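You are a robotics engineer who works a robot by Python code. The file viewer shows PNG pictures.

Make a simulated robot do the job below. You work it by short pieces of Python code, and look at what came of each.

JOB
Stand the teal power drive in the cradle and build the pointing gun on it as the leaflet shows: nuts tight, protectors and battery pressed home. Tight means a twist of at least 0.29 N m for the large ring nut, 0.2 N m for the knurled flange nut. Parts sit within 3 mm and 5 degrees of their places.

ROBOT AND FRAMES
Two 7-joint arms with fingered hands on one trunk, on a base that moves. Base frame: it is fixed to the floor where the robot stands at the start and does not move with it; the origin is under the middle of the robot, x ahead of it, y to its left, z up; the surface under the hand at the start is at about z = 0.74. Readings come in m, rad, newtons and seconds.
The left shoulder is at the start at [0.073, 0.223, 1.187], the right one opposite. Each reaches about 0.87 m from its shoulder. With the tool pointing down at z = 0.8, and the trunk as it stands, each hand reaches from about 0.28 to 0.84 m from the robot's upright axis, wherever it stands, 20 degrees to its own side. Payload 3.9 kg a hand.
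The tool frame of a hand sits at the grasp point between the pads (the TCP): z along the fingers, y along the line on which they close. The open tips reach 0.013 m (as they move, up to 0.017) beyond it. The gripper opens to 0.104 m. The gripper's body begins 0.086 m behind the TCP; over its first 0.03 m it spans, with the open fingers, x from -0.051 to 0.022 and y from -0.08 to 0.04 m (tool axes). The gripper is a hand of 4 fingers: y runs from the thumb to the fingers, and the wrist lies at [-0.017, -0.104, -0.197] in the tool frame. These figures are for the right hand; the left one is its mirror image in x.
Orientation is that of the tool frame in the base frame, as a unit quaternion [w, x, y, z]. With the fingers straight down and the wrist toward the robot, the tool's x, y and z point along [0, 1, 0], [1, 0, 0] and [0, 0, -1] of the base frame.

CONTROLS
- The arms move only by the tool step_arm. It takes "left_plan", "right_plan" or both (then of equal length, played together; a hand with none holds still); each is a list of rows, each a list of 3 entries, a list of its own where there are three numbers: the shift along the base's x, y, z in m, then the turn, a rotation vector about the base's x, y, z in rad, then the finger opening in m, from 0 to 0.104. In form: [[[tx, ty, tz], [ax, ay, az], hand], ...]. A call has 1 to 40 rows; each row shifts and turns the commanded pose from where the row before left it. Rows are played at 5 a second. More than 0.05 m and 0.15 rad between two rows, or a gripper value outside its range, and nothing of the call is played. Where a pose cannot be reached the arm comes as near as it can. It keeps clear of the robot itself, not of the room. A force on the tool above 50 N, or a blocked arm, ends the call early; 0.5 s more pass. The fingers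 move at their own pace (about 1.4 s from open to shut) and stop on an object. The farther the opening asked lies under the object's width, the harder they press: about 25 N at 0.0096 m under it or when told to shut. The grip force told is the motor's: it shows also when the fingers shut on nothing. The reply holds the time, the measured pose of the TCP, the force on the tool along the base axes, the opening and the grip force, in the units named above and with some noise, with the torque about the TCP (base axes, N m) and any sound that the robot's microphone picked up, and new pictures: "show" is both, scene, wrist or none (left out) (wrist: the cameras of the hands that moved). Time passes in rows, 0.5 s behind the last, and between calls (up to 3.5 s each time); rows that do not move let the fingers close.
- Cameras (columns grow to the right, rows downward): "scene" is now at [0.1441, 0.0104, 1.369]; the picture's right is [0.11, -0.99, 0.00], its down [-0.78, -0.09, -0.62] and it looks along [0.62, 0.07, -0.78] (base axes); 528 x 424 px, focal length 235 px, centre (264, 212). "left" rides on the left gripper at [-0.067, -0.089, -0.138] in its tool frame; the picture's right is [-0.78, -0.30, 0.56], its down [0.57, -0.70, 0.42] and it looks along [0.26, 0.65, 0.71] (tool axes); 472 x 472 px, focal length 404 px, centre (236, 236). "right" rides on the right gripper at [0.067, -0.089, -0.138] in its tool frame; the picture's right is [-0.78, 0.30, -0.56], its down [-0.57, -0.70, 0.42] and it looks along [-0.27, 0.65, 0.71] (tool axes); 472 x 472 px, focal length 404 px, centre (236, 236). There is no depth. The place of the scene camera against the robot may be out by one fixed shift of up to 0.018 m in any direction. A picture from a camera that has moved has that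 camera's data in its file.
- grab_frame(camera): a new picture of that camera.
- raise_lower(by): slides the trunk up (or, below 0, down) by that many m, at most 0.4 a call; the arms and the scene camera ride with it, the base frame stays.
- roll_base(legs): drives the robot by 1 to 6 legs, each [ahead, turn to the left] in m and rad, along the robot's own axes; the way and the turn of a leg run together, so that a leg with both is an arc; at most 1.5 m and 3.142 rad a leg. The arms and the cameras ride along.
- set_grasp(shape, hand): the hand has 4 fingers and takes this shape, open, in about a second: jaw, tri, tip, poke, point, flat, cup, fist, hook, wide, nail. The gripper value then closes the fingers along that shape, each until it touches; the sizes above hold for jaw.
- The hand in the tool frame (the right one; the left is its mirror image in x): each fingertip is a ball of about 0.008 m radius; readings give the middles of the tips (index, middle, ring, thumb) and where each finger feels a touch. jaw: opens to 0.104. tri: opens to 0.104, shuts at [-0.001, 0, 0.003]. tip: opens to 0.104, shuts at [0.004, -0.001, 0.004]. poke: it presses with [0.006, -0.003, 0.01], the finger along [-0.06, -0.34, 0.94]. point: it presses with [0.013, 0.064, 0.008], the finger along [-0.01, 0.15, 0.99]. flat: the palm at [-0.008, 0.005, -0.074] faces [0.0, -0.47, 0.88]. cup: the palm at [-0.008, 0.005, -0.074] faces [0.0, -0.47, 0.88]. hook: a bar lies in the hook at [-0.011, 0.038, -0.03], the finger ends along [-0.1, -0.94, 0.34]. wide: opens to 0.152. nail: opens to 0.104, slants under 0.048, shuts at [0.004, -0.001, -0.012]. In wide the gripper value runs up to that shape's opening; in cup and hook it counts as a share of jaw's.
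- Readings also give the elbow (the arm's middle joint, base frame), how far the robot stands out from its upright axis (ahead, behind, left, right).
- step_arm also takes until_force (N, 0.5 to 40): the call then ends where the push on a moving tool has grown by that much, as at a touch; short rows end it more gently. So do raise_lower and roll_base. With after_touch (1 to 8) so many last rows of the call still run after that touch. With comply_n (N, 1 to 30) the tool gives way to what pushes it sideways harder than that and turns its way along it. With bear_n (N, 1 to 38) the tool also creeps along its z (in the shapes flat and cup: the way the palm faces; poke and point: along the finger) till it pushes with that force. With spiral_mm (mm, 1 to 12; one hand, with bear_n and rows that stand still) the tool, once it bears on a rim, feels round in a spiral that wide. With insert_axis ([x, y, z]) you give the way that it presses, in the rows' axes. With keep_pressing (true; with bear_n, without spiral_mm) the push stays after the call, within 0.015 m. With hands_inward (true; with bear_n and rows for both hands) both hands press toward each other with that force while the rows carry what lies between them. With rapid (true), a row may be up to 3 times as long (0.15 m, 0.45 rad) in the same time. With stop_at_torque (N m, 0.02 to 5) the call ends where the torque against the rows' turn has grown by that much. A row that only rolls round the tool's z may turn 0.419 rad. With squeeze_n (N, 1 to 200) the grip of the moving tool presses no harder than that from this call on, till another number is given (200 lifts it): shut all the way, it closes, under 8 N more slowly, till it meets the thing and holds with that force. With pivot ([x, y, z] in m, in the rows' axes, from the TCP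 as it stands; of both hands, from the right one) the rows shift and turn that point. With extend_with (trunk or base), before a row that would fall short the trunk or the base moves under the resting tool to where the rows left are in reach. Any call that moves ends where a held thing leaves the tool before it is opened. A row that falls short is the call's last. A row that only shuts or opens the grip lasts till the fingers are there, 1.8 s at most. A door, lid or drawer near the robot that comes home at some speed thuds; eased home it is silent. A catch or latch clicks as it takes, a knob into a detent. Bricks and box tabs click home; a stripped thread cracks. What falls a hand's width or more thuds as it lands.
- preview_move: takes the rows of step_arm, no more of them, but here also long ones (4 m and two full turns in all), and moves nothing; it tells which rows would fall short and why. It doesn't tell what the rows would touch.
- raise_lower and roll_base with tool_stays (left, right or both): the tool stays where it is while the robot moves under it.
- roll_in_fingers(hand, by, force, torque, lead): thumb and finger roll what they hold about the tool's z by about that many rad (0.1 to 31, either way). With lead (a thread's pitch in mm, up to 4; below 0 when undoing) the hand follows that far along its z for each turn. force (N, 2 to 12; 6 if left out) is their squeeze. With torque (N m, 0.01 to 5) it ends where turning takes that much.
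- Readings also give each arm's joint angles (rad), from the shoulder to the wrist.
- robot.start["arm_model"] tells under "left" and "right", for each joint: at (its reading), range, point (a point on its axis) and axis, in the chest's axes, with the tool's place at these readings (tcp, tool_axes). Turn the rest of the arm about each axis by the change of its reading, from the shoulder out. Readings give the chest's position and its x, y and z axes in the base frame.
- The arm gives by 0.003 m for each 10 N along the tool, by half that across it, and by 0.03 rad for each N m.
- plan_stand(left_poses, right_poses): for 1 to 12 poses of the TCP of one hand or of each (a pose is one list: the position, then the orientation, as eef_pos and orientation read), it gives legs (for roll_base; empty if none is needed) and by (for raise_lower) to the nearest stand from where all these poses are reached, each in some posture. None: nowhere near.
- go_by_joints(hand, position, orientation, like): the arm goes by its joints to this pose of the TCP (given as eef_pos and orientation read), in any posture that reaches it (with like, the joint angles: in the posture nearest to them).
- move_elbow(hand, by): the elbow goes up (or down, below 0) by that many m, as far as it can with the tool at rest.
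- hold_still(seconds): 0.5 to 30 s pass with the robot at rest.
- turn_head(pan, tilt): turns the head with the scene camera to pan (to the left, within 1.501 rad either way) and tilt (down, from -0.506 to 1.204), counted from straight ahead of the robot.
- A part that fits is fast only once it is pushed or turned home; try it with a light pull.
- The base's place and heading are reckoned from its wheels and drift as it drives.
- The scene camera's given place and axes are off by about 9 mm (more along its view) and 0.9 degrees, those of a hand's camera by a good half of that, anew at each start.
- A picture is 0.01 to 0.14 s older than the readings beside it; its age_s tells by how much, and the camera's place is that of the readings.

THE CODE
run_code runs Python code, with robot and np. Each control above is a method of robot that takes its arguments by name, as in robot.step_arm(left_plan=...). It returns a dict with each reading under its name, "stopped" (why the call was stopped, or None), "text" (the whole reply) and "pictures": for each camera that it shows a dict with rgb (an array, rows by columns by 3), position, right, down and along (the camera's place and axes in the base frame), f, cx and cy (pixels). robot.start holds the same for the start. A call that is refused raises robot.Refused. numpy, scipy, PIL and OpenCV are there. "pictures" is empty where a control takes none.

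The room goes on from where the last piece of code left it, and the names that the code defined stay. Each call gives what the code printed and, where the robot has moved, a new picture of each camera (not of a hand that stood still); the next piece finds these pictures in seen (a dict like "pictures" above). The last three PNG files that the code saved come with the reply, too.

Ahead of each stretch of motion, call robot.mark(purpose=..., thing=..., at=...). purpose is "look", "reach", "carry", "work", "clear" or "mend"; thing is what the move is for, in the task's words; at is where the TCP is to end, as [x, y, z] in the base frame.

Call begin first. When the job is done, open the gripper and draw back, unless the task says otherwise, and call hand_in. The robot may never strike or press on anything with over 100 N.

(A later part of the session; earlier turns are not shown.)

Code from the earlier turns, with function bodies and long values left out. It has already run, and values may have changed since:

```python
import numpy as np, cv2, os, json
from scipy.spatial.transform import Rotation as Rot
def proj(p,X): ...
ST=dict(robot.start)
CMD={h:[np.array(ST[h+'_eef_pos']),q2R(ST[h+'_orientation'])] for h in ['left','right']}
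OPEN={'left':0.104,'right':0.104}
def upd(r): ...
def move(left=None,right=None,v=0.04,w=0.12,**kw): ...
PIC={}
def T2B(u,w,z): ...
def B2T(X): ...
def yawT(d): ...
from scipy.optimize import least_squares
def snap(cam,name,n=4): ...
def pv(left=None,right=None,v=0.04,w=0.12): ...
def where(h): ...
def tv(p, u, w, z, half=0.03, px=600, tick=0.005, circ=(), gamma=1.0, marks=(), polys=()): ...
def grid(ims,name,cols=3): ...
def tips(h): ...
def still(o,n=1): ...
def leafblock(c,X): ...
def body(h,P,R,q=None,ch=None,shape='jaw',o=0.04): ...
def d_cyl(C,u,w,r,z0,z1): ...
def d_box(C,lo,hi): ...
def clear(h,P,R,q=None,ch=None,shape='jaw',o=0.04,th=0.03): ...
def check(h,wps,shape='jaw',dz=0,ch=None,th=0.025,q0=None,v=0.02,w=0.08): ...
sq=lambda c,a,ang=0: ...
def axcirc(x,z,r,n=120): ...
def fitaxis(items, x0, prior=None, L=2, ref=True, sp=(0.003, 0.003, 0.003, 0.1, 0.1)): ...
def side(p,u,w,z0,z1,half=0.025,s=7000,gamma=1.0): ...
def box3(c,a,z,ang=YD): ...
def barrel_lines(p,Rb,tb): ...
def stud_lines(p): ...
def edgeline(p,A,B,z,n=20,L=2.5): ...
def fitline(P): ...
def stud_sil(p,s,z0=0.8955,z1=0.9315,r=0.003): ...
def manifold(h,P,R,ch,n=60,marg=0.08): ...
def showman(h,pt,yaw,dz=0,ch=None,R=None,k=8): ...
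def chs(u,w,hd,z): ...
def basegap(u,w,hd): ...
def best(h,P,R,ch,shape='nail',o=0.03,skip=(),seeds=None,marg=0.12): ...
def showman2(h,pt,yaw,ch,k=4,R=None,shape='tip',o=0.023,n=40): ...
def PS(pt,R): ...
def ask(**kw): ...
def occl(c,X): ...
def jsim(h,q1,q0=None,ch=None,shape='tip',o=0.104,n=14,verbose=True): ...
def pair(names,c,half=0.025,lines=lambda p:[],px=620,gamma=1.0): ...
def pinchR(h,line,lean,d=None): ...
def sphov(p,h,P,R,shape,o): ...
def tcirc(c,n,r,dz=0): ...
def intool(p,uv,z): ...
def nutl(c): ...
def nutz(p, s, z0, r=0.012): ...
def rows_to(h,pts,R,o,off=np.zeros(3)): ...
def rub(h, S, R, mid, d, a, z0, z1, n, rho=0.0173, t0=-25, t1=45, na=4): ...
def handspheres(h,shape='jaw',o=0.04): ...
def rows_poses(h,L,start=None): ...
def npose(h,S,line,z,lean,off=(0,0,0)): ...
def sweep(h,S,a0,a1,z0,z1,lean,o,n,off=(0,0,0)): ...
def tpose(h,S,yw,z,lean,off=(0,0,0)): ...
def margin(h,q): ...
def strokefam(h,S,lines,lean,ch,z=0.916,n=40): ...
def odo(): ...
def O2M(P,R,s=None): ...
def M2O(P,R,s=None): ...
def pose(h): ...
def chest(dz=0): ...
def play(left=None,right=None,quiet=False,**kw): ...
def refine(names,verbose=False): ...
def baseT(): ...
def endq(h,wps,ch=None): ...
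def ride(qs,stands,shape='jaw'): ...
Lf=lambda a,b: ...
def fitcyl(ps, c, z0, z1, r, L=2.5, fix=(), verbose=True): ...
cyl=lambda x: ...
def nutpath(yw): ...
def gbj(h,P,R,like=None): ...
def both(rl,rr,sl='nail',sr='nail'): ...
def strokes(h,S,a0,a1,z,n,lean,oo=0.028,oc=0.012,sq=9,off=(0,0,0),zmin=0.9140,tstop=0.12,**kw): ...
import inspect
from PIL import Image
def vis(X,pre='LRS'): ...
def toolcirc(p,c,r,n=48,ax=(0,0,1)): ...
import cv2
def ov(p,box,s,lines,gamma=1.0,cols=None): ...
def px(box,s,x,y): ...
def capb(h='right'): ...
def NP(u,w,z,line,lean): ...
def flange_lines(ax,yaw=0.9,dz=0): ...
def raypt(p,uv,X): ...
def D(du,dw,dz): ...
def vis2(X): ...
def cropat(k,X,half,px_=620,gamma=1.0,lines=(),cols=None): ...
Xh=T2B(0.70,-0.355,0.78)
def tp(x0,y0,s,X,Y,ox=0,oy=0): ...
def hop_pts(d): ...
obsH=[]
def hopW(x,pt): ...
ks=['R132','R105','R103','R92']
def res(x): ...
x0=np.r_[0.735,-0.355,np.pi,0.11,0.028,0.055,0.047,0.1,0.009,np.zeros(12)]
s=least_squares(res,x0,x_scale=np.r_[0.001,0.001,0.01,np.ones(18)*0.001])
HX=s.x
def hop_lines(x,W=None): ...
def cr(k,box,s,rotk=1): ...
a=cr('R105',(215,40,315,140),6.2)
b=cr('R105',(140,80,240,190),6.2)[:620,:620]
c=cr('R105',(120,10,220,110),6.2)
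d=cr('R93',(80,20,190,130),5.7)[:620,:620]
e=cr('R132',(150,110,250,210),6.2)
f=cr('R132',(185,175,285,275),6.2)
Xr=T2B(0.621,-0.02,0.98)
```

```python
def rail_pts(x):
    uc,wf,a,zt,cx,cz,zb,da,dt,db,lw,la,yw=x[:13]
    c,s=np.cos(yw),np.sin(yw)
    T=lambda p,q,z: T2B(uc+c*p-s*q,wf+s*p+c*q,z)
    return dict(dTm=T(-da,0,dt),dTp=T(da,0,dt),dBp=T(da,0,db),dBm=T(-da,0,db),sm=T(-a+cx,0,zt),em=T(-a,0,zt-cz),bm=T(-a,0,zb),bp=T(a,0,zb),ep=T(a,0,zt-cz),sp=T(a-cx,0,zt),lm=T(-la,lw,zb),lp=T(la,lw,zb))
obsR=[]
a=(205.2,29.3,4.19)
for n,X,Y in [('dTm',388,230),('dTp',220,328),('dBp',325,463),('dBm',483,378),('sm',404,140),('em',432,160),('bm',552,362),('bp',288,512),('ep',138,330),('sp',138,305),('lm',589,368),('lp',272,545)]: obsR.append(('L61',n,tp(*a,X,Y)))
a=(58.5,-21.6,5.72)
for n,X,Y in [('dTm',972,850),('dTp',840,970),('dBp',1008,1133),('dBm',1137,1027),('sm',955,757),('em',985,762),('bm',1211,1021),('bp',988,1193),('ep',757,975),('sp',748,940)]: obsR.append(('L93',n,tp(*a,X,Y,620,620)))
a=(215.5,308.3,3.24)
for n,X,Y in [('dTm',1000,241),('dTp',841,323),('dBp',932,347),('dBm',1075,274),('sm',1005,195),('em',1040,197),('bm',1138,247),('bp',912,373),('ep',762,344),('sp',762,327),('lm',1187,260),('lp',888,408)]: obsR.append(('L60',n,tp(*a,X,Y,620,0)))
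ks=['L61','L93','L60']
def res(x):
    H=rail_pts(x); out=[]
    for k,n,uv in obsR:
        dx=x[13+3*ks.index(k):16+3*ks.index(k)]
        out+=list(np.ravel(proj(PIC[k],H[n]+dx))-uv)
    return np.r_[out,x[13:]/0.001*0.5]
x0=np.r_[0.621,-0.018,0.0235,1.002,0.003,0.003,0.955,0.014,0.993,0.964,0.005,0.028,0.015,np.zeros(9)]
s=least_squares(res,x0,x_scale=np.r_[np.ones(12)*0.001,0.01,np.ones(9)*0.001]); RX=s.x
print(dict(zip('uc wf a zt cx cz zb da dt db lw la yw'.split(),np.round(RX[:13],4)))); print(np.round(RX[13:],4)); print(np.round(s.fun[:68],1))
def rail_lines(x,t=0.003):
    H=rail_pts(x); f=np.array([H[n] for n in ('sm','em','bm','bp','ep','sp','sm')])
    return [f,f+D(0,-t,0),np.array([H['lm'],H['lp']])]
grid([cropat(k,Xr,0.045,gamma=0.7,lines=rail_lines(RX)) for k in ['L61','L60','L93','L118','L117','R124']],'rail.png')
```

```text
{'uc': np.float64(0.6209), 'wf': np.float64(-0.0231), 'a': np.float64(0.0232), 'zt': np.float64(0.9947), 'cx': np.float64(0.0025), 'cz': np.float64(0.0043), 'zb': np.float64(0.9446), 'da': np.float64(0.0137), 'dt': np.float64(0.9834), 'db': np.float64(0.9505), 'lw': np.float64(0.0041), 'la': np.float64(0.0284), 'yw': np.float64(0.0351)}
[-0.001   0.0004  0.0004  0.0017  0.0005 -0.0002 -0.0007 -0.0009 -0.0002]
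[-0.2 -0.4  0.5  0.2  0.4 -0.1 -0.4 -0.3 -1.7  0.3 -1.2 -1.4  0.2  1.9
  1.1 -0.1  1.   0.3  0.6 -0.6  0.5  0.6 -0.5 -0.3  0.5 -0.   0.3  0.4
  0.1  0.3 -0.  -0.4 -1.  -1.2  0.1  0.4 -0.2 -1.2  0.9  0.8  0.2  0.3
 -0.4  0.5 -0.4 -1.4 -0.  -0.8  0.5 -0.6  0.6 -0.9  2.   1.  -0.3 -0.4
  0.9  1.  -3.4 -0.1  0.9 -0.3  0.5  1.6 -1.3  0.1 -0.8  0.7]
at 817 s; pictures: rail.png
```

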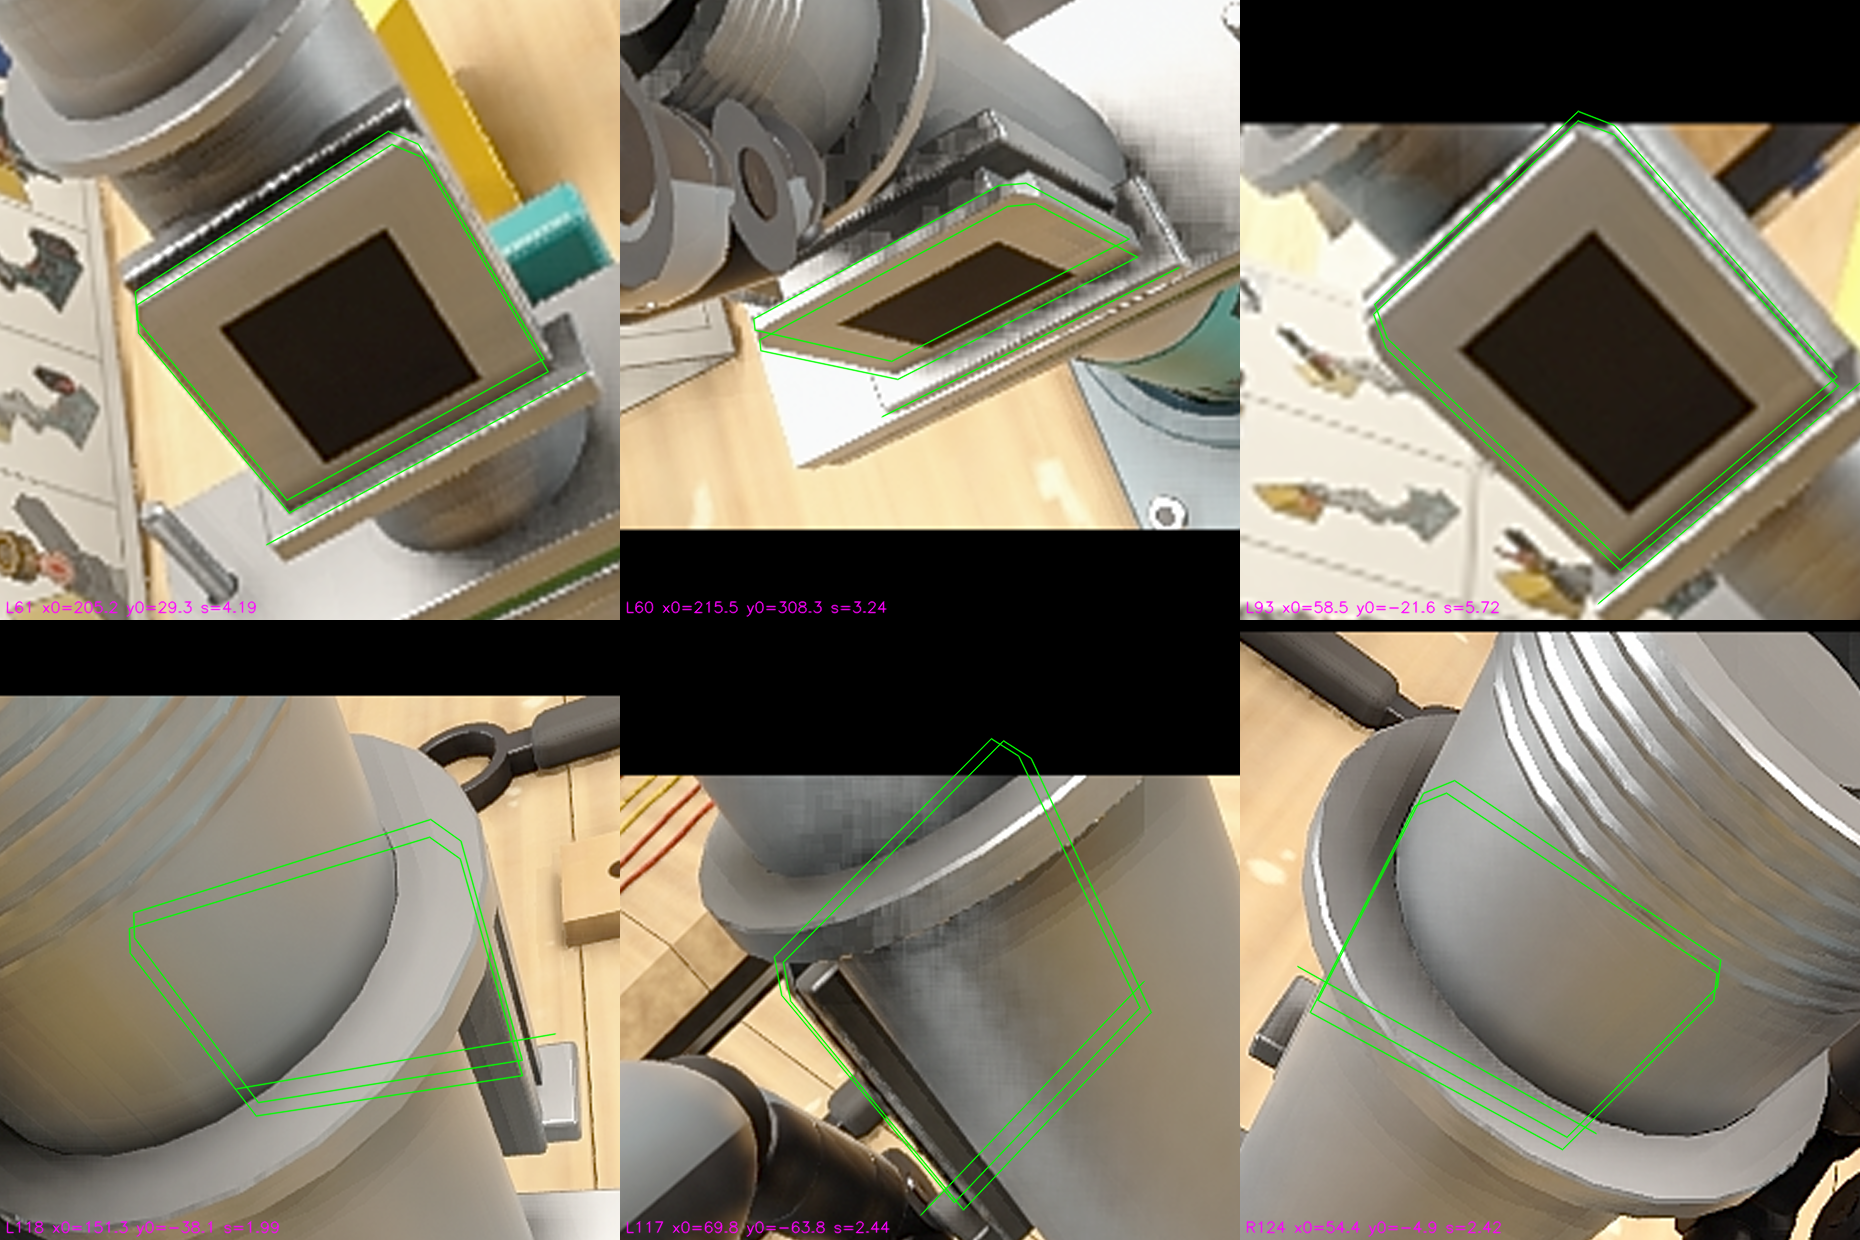

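```python
HYAW=np.degrees(HX[2])-90
def hop_tcp(x,xh=0.045,zh=0.044): return hopW(x,(xh,0,zh))
Pg=hop_tcp(HX); Rg=yawT(HYAW); print(B2T(Pg),HYAW)
P,R=CMD['right']
wr=[(P+D(-0.012,-0.010,0.003),R,0.026),(P+D(-0.03,-0.03,0.012),R,0.03),(*NP(0.56,-0.21,0.96,118,-20),0.04),(Pg+D(0,-0.01,0.135),Rg,0.06)]
check('right',wr,'nail')
qe=endq('right',wr); print(qe)
RW=-0.0231; RU=0.6212; RY=1.2
def place_tcp(zb,dw=0,du=0): return T2B(RU+du-0.045*np.sin(np.radians(RY)),RW+0.0005+0.045+dw,zb+0.044)
wr2=wr+[(Pg,Rg,0.104),(Pg+D(0,0,0.08),Rg,0.08),(T2B(0.64,-0.27,1.04),yawT(75),0.08),(T2B(0.60,-0.10,1.13),yawT(32),0.08),(place_tcp(1.06,0.025),yawT(RY+3),0.08),(place_tcp(1.003,0.012),yawT(RY),0.08),(place_tcp(1.002),yawT(RY),0.08),(place_tcp(0.9446),yawT(RY),0.08)]
check('right',wr2,'jaw')
```

```text
[ 0.67260472 -0.35199362  0.7847    ] 96.3336855933918
right ik 0.0001 q [0.93, 1.39, -1.56, 2.21, 1.42, -0.42, -0.45] clear {'drive': (0.023, [0.567, -0.073, 0.935]), 'barrel': (0.02, [0.571, -0.052, 0.978])}
[ 0.93466843  1.38812259 -1.5648838   2.21330872  1.41867737 -0.420327
 -0.44759512]
right ik 0.0002 q [0.95, -0.24, -1.24, 1.18, 0.18, -1.72, 1.74] clear {'drive': (0.009, [0.549, -0.042, 0.921]), 'barrel': (0.008, [0.582, -0.026, 0.949]), 'hopper': (-0.016, [0.678, -0.404, 0.835])}
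at 817 s; pictures: none, as the robot has not moved
```

```python
for h in ('right',):
    for j in robot.start['arm_model'][h]['joints'] if 'joints' in robot.start['arm_model'][h] else []: print(j['range'])
print(robot.start['arm_model']['right'].keys() if isinstance(robot.start['arm_model']['right'],dict) else None)
try:
    r=pv(right=wr2,v=0.08,w=0.2); print(r['text'])
except Exception as e: print(e)
```

```text
dict_keys(['at', 'range', 'point', 'axis', 'slides', 'tcp', 'tool_axes'])
the rows must be a list of 1 to 40 entries
at 817 s; pictures: none, as the robot has not moved
```

```python
print(robot.start['arm_model']['right']['range'])
def pvw(h,wps,sub=2):
    L=[]; P0,R0=CMD[h]
    for P1,R1,o in wps:
        rv=Rot.from_matrix(R1@R0.T).as_rotvec()
        for i in range(1,sub+1):
            L.append((P0+(P1-P0)*i/sub,Rot.from_rotvec(rv*i/sub).as_matrix()@R0,o))
        P0,R0=P1,R1
    return L
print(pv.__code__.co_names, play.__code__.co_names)
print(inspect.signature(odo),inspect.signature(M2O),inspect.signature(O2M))
try:
    r=pv(right=wr2,v=0.2,w=0.5); print(r['text'])
except Exception as e: print(e)
```

```text
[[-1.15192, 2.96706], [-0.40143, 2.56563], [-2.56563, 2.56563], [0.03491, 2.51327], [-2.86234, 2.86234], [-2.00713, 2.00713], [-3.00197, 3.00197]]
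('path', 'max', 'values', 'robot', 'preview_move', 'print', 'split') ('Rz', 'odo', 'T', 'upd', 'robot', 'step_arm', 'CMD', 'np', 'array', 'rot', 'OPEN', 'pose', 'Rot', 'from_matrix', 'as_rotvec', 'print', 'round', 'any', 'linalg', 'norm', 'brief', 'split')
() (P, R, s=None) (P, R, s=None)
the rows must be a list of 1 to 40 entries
at 817 s; pictures: none, as the robot has not moved
```

```python
def pv2(h,wps,sub=2):
    L=pvw(h,wps,sub); rows=rows_poses(h,L)
    o=odo(); print('odo',o)
    r=robot.preview_move(**{h+'_plan':[[list(map(float,a)),list(map(float,b)),float(c)] for a,b,c in rows]})
    return r['text']
print(pv2('right',wr2,3))
```

```text
odo [-0.00077327 -0.00267241 -0.00305811]
every row is in reach
right fingertips at the last pose, as now bent (base frame): [[0.603, 0.18, 1.001], [0.599, 0.159, 1.047], [0.602, 0.14, 1.053], [0.583, 0.167, 1.003]]
at 817 s; pictures: scene
```

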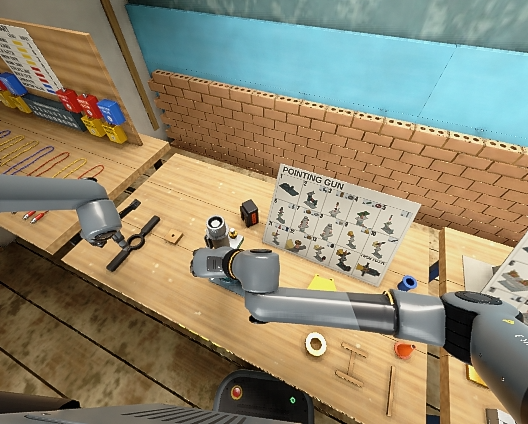

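```python
p=PIC['L121']
ims=[tv(p,0.56,0.324,z,half=0.12,px=620,tick=0.02,gamma=0.6) for z in (0.741,0.755,0.765)]
ims+=[cropat(k,T2B(0.582,0.324,0.752),0.07,gamma=0.6) for k in ('L121','R136','L118')]
grid(ims,'handle.png')
```

```text
at 817 s; pictures: handle.png
```

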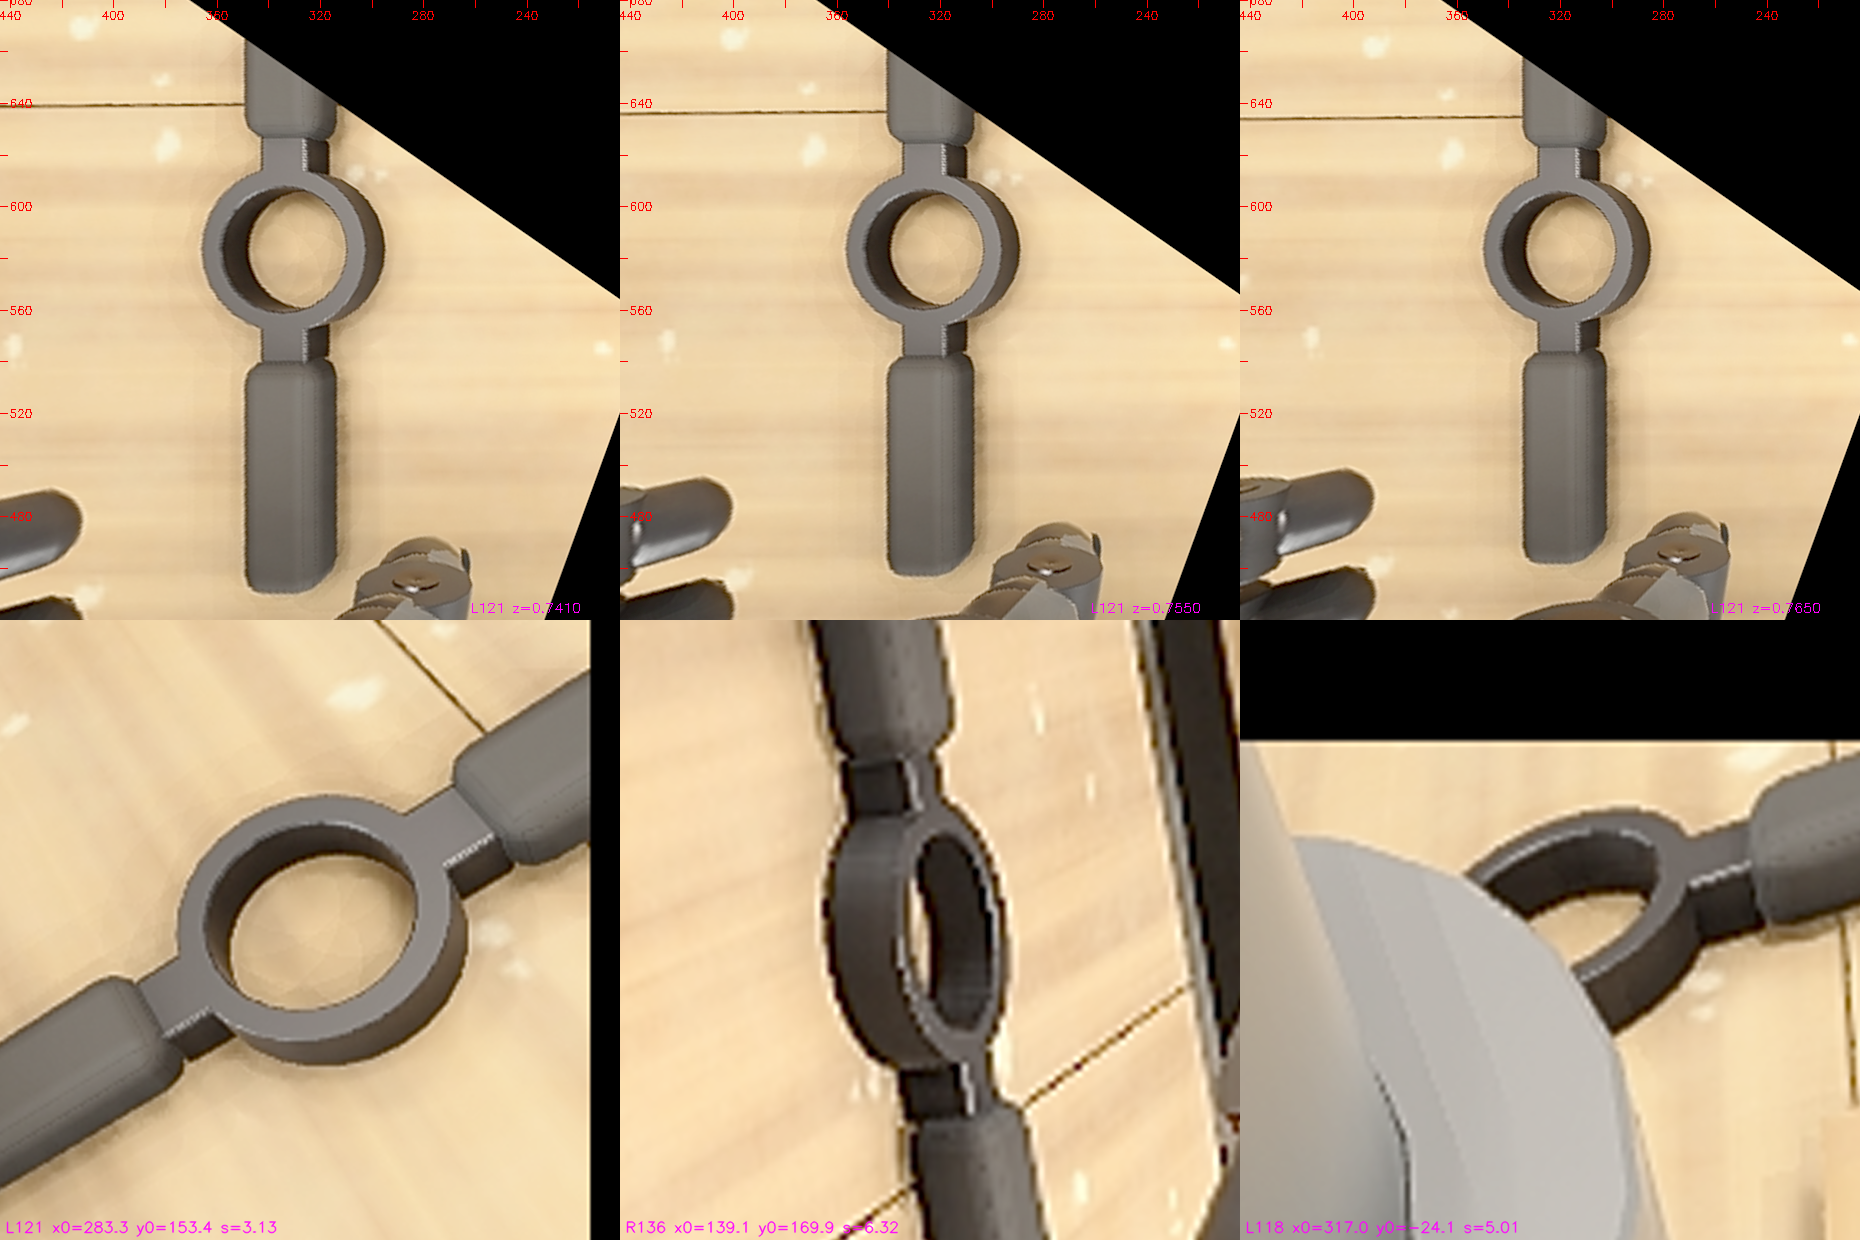

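```python
HC=np.array([0.583,0.324])
Pl=T2B(0.520,0.324,0.757); Rl=yawT(90)
wl=[(Pl+D(0,-0.005,0.07),Rl,0.06),(Pl+D(0,0,0.045),Rl,0.05)]
check('left',wl+[(Pl,Rl,0.05)],'jaw')
print(pv2('left',wl+[(Pl,Rl,0.05)]))
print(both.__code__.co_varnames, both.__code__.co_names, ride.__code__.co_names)
ql=endq('left',wl); ql0=np.array(ST['left_joint angles'])
for i in range(len(wr),len(wr2)+1):
    qr=endq('right',wr2[:i]); Cr,rr=body('right',wr2[i-1][0],wr2[i-1][1],qr,chest(),'jaw',0.08)
    out=[]
    for (Pq,Rq,q) in [(CMD['left'][0],CMD['left'][1],ql0),(wl[-1][0],wl[-1][1],ql)]:
        Cl,rl=body('left',Pq,Rq,q,chest(),'jaw',0.05)
        d=np.linalg.norm(Cr[:,None]-Cl[None],axis=2)-rr[:,None]-rl[None]
        out.append(round(d.min(),3))
    print(i,out,np.round(qr,2))
```

```text
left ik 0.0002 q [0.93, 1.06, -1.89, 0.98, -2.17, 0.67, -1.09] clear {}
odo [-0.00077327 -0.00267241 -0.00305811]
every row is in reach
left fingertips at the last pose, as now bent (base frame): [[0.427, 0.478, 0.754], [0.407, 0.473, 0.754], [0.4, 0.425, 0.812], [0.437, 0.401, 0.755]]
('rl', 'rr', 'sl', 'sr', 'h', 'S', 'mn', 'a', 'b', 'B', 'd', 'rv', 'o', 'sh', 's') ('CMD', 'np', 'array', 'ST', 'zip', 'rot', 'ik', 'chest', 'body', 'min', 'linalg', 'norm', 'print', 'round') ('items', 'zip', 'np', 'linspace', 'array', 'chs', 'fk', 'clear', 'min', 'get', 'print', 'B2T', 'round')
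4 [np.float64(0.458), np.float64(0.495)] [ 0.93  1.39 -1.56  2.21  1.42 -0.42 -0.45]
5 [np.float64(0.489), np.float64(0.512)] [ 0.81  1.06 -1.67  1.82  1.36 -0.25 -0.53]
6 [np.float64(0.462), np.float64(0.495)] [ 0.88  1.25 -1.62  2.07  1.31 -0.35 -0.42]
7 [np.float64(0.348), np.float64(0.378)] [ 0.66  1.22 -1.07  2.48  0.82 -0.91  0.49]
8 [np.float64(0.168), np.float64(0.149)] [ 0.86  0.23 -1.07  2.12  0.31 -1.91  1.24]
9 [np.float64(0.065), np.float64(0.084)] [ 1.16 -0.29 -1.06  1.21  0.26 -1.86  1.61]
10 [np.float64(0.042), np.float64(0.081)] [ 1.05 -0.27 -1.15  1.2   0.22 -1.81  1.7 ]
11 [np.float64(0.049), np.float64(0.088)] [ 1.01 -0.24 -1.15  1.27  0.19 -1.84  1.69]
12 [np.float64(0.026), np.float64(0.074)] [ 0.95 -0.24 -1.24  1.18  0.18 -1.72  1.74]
at 817 s; pictures: scene
```

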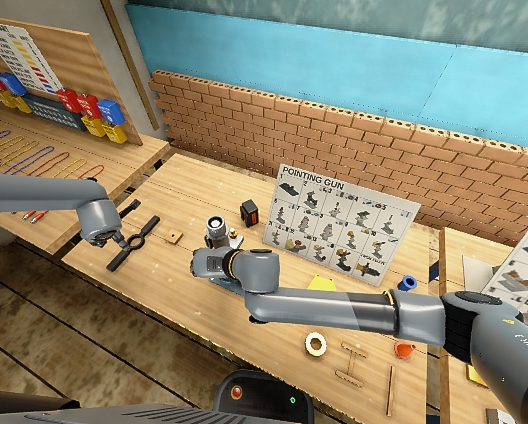

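```python
robot.mark(purpose='clear',thing='white protector',at=wr[1][0].tolist())
r=play(right=still(0.016,1)+still(0.026,1),quiet=True)
r=move(right=wr[:2],v=0.015,quiet=True)
snap('right','R144')
robot.mark(purpose='reach',thing='yellow hopper',at=wr[-1][0].tolist())
r=move(left=wl,right=wr[2:],v=0.035,quiet=True)
r=robot.set_grasp(shape='jaw',hand='right'); upd(r); OPEN['right']=0.104
where('left');where('right')
snap('right','R145');snap('left','L145');snap('scene','S145')
grid([cropat('R145',Xh,0.09,lines=hop_lines(HX)),cropat('R145',hopW(HX,(0,0,0.04)),0.045,lines=hop_lines(HX)),cropat('R144',T2B(0.566,-0.056,0.925),0.03)],'hop.png')
```

```text
left T [0.5203 0.3229 0.8021] yaw 90.4 z-axis [ 0.004 -0.002 -1.   ]
right T [ 0.6716 -0.3627  0.9189] yaw 96.6 z-axis [-0.004 -0.002 -1.   ]
at 824 s; pictures: scene, right, left, hop.png
```

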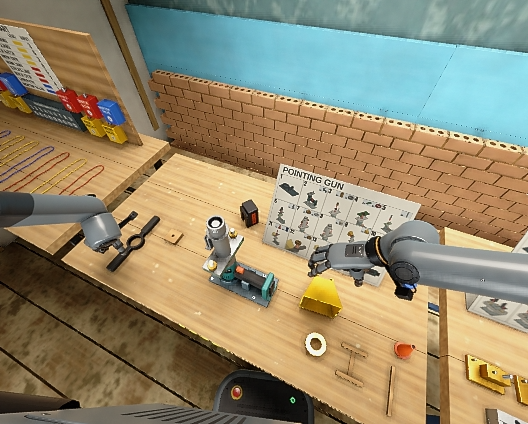

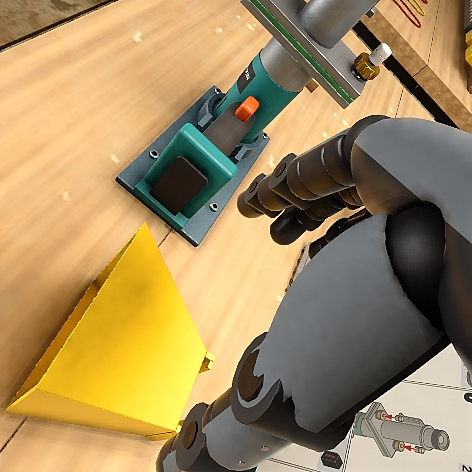

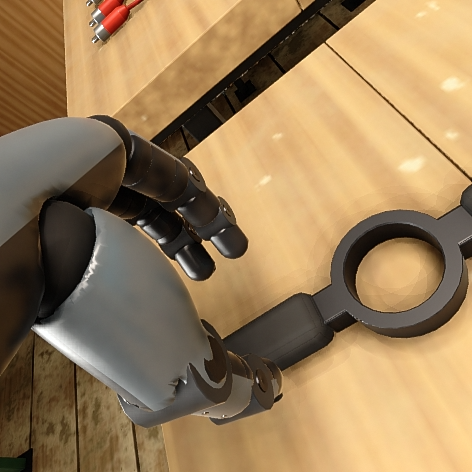

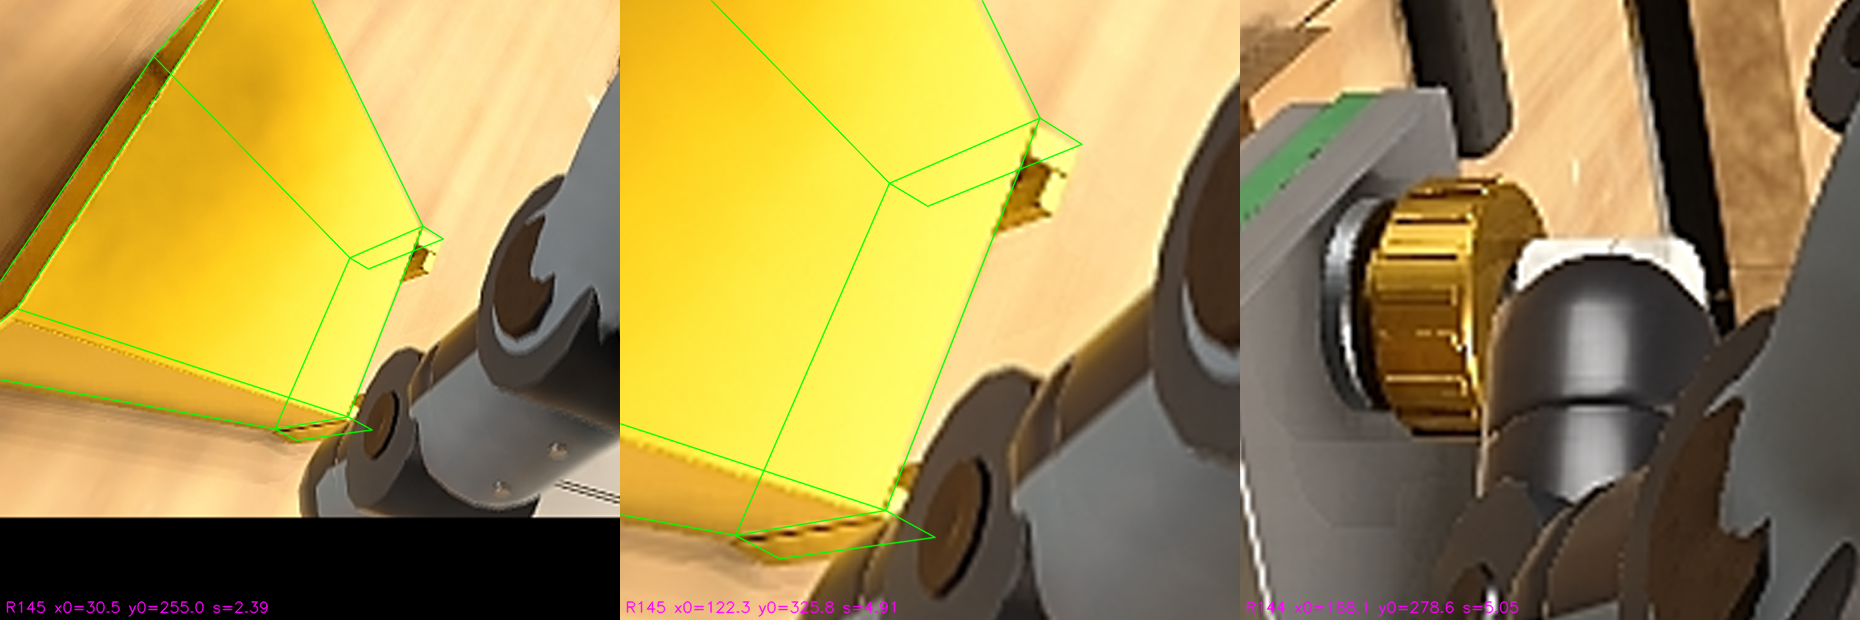

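```python
H=hop_pts(HX[3:9])
grid([cropat(k,hopW(HX,H[n]),0.012,px_=460,lines=hop_lines(HX)) for k,n in [('R145','mTp'),('R145','mTm'),('R145','mBm'),('R145','bTp'),('R132','mTp'),('R132','mTm'),('R132','mBm'),('R132','mBp')]],'hop.png',cols=4)
```

```text
at 824 s; pictures: hop.png
```

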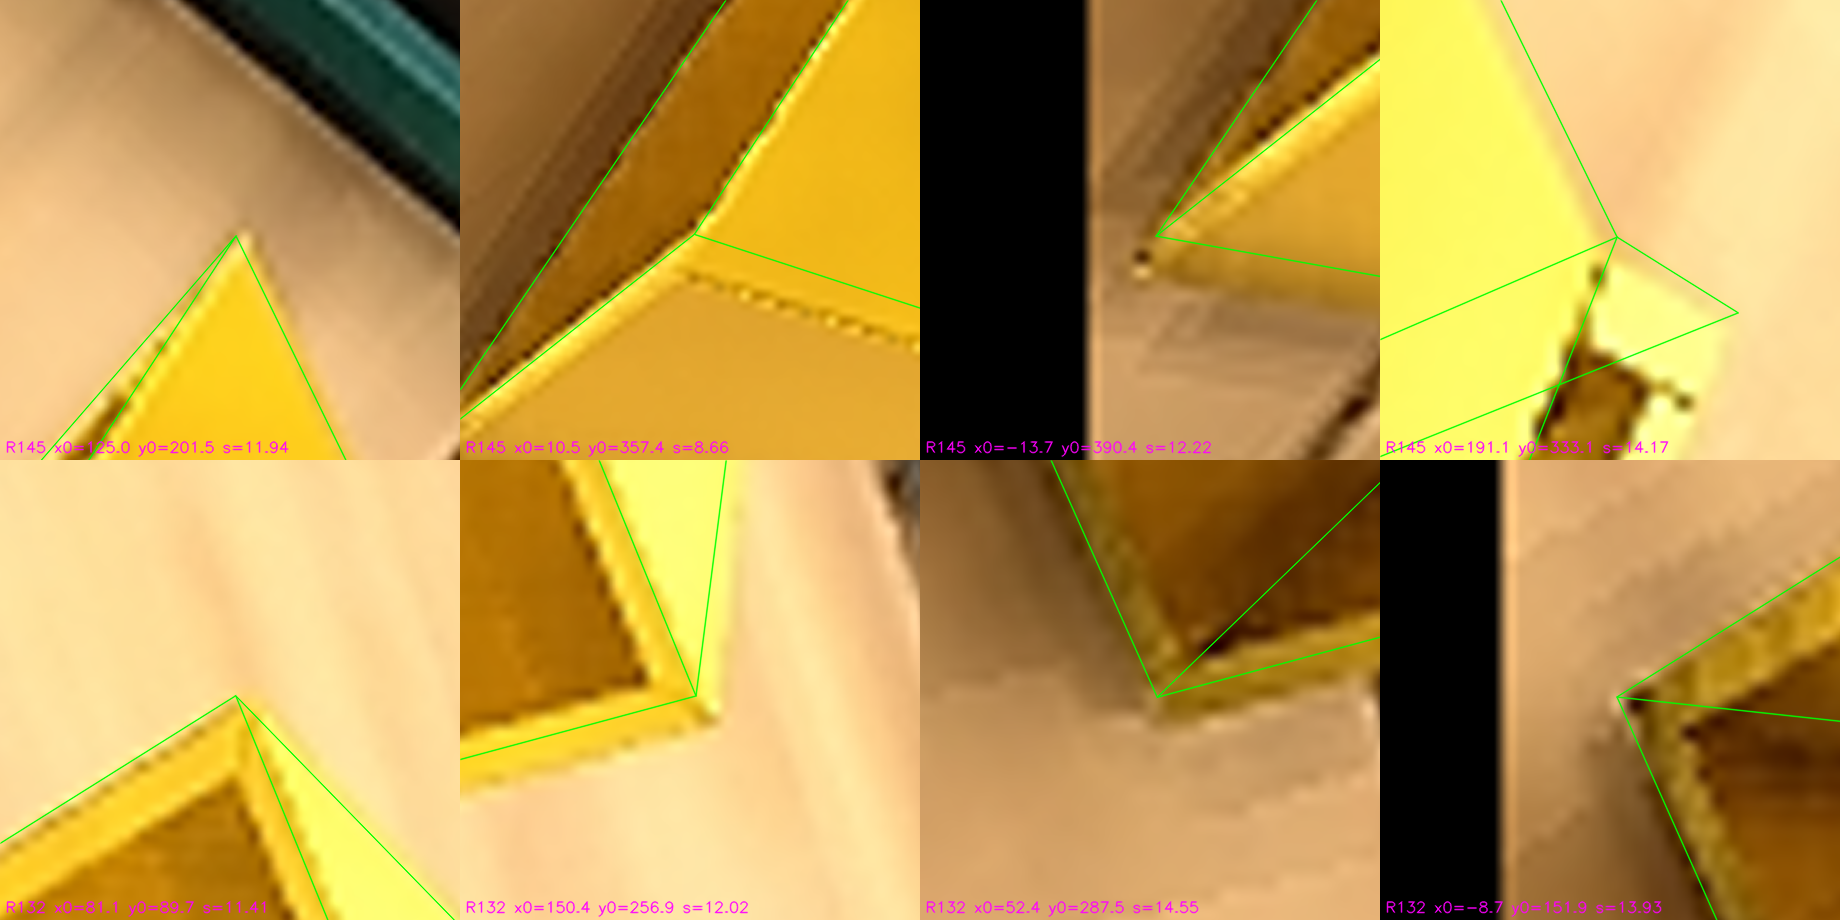

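```python
obs2=[o for o in obsH if not (o[0]=='R132' and o[1][0]=='m')]
obs2+=[('R145','mTp',tp(125.0,201.5,11.94,243,232)),('R145','mTm',tp(10.5,357.4,8.66,220,270)),('R145','mBm',tp(-13.7,390.4,12.22,220,273)),('R145','bTp',tp(191.1,333.1,14.17,224,258)),('R145','lTp',tp(191.1,333.1,14.17,345,325)),
 ('R145','bTm',tp(122.3,325.8,4.91,268,515)),('R145','bBm',tp(122.3,325.8,4.91,117,541)),('R145','lBm',tp(122.3,325.8,4.91,158,562)),
 ('R132','mTp',tp(81.1,89.7,11.41,250,240)),('R132','mTm',tp(150.4,256.9,12.02,258,262)),('R132','mBm',tp(52.4,287.5,14.55,235,267)),('R132','mBp',tp(-8.7,151.9,13.93,240,245))]
ks=['R132','R105','R103','R92','R145']
def res(x):
    H=hop_pts(x[3:9]); out=[]
    for k,n,uv in obs2:
        dx=x[9+3*ks.index(k):12+3*ks.index(k)]
        out+=list(np.ravel(proj(PIC[k],hopW(x,H[n])+dx))-uv)
    return np.r_[out,x[9:]/0.001*0.5]
s=least_squares(res,np.r_[HX[:9],np.zeros(15)],x_scale=np.r_[0.001,0.001,0.01,np.ones(21)*0.001]); HX=s.x
print(np.round(HX[:2],4),np.degrees(HX[2]),np.round(HX[3:9],4),np.round(HX[9:],4)); print(np.round(s.fun[:2*len(obs2)],1))
print(ST['right_fingertips'])
```

```text
[ 0.7174 -0.3472] 186.42553134351093 [0.0937 0.0291 0.0547 0.051  0.1047 0.0079] [ 0.0001 -0.0007  0.0004 -0.0001  0.0004 -0.0001 -0.0002  0.0002  0.0004
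 -0.0003  0.0006  0.0002  0.0005 -0.0005 -0.0001]
[-0.3  0.2 -0.2  0.8 -0.3 -0.  -0.1 -0.6  0.7  0.2  0.5 -0.5 -0.4  0.3
  0.2 -0.  -1.   0.5 -0.  -0.3 -0.2 -0.2 -0.  -0.4 -0.3  0.3  0.6 -0.
  0.4  0.9 -0.4 -0.3  1.2  0.1 -1.1  0.3 -0.1 -0.4 -0.2  0.  -0.4  0.4
  0.2 -0.6 -0.1 -0.3  0.7 -0.2  0.6  0.3 -0.5  0.3 -0.5 -0.   0.   0.3
 -0.3 -0.4  0.2  0.1  1.2  0.  -0.2 -0.1]
[[0.0123, 0.0578, 0.0036], [-0.0116, 0.0551, 0.0049], [-0.034, 0.0511, 0.0015], [0.0002, -0.0593, 0.0011]]
at 824 s; pictures: none, as the robot has not moved
```

```python
HYAW=np.degrees(HX[2])-90; Rg=yawT(HYAW)
Pg=hopW(HX,(0.044,-0.0018,0.044))
robot.mark(purpose='reach',thing='yellow hopper',at=Pg.tolist())
r=move(right=[(Pg+D(0,0,0.085),Rg,0.104),(Pg+D(0,0,0.04),Rg,0.104),(Pg,Rg,0.104)],v=0.016)
snap('right','R146'); where('right'); print(tips('right'))
Image.fromarray(ov(PIC['R146'],(0,0,472,472),2.5,hop_lines(HX))).save('o.png')
```

```text
right meas-cmd mm [0.1 2.1 1.3] rad [-0.003  0.004  0.001]
t 826.4 stopped: None
  right P [0.7385, -0.1765, 0.786] F [1.9, 0.4, 5.2] T [-0.05, 0.12, 0.0] open 0.0963 grip 0.1 q [0.77, 1.06, -1.62, 1.82, 1.37, -0.29, -0.56]
   right_touch : [[0.0143, 0.0391, -0.0339], None, None, [0.0062, -0.0453, -0.03]]
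   right joints allow a turn about the tool's z of : [0.0, 0.0]
right T [ 0.6741 -0.3483  0.786 ] yaw 96.5 z-axis [-0.004 -0.002 -1.   ]
[[ 0.65483385 -0.29063282  0.78437882]
 [ 0.67833102 -0.28847407  0.7821782 ]
 [ 0.70213357 -0.28436151  0.78547298]
 [ 0.6810009  -0.40863472  0.78527636]]
at 827 s; pictures: scene, right, o.png
```

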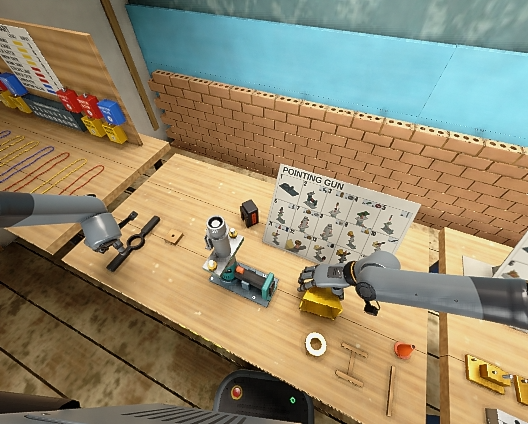

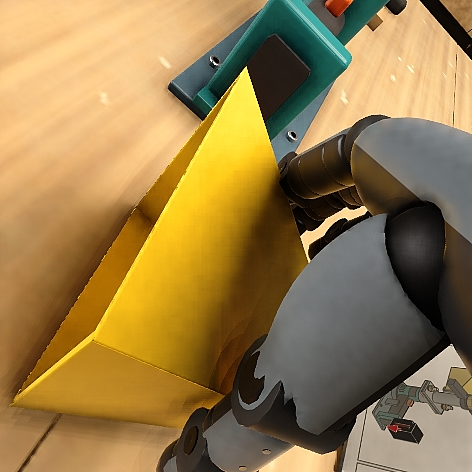

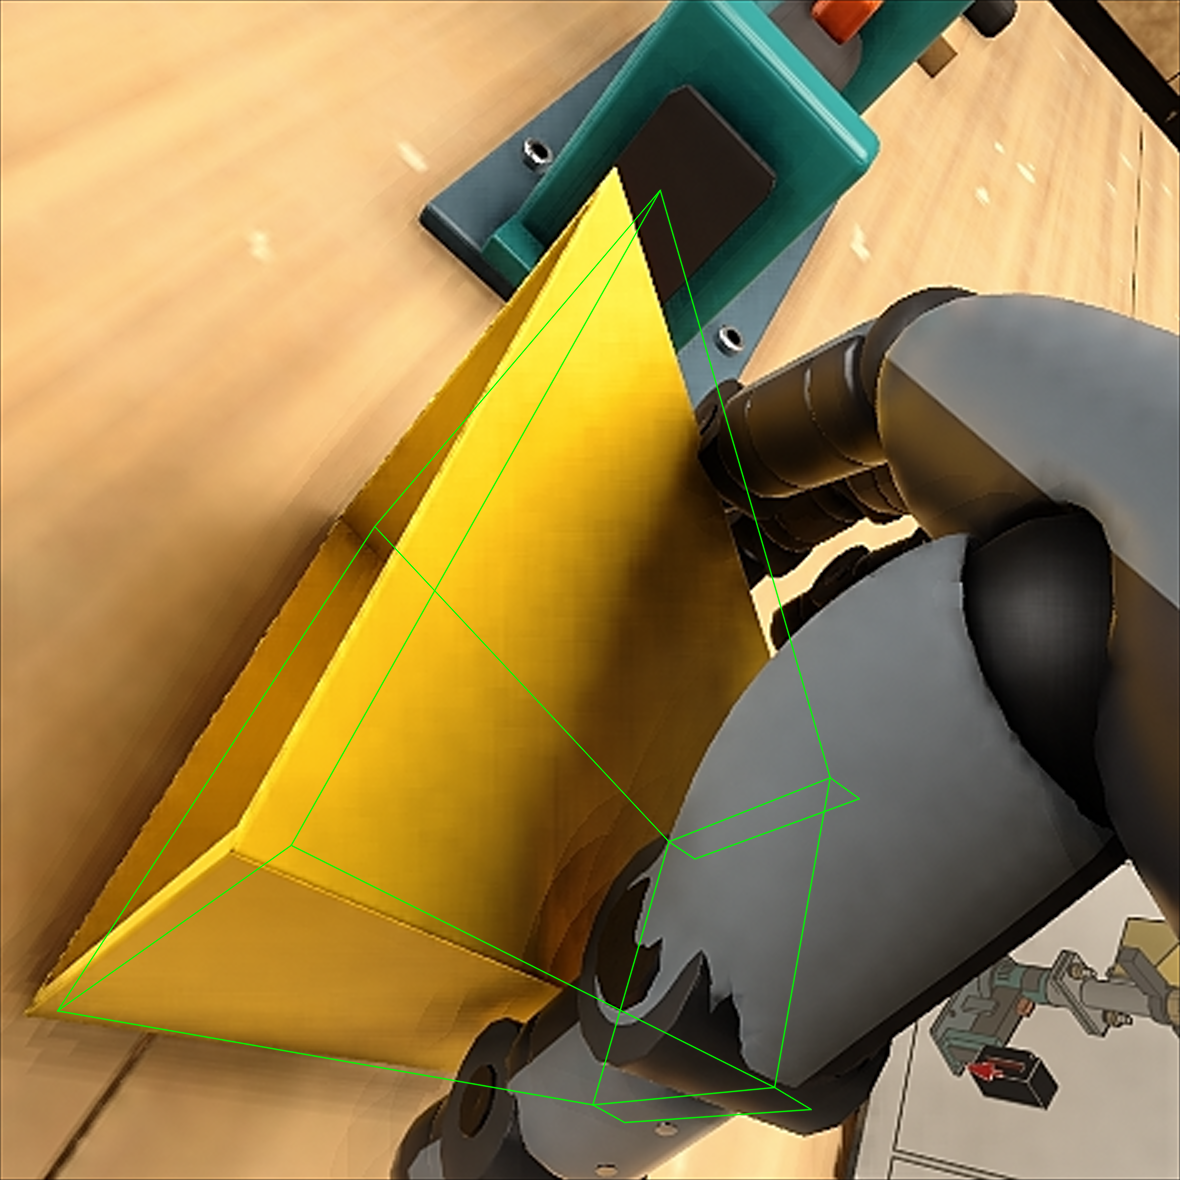

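```python
def fit_hop_planar(k,obs,x0):
    def res(y):
        x=np.r_[y,HX[3:9]]; H=hop_pts(HX[3:9])
        return np.concatenate([np.ravel(proj(PIC[k],hopW(x,H[n])))-uv for n,uv in obs])
    s=least_squares(res,x0,x_scale=[0.001,0.001,0.01]); print(np.round(s.fun,1)); return s.x
f=lambda X,Y: tp(0,0,2.5,X,Y)
y=fit_hop_planar('R146',[('mTp',f(616,166)),('mTm',f(229,850)),('mBm',f(25,1015)),('mBp',f(339,515))],HX[:3])
print(y[:2],np.degrees(y[2]))
HX2=np.r_[y,HX[3:9]]
Pm,Rm=pose('right'); d=B2T(Pm)[:2]-y[:2]; c,s_=np.cos(y[2]),np.sin(y[2]); print('tcp in hopper',c*d[0]+s_*d[1],-s_*d[0]+c*d[1])
```

```text
[ 0.1 -0.8  0.3  0.1 -0.8  0.4  0.8 -0.1]
[ 0.71185279 -0.34751997] 188.24138836238888
tcp in hopper 0.03751399421473312 -0.004613752289968733
at 827 s; pictures: none, as the robot has not moved
```

```python
Rg=yawT(np.degrees(HX2[2])-90); Pg=hopW(HX2,(0.038,-0.0025,0.054))
robot.mark(purpose='reach',thing='yellow hopper',at=Pg.tolist())
P,R=CMD['right']
r=play(right=rows_poses('right',[(P+D(0,0,0.006),R,0.104),(Pg,Rg,0.104),(Pg,Rg,0.092)])+still(0.082,1)+still(0.05,4),squeeze_n=14)
snap('right','R147'); where('right'); print(tips('right')); print(ST['right_fingertips'])
Image.fromarray(ov(PIC['R147'],(0,0,472,472),2.5,hop_lines(HX2))).save('o.png')
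```

```text
right meas-cmd mm [-0.3  0.3  2.7] rad [-0.005  0.005  0.006]
t 829.4 stopped: None
  right P [0.7385, -0.1783, 0.7974] F [-0.2, 0.5, 2.0] T [-0.01, 0.0, 0.01] open 0.084 grip 14.0 q [0.83, 1.08, -1.65, 1.85, 1.44, -0.3, -0.61]
   left_mean force : [-0.03, -0.06, 0.17]
   right_mean force : [0.31, -0.04, 1.22]
   right_touch : [[0.0141, 0.0395, -0.0191], [-0.0106, 0.036, 0.0043], None, [0.0037, -0.0388, -0.0146]]
   right joints allow a turn about the tool's z of : [0.0, 0.0]
right T [ 0.6736 -0.3501  0.7974] yaw 98.6 z-axis [-0.006 -0.004 -1.   ]
[[ 0.65555219 -0.302049    0.79263285]
 [ 0.67816777 -0.30713647  0.79351211]
 [ 0.69953453 -0.30249597  0.79636294]
 [ 0.68113273 -0.3953801   0.79302214]]
[[0.0107, 0.0502, 0.0047], [-0.0109, 0.0418, 0.0037], [-0.0327, 0.0432, 0.0007], [-0.0007, -0.0459, 0.0045]]
at 829 s; pictures: scene, right, o.png
```

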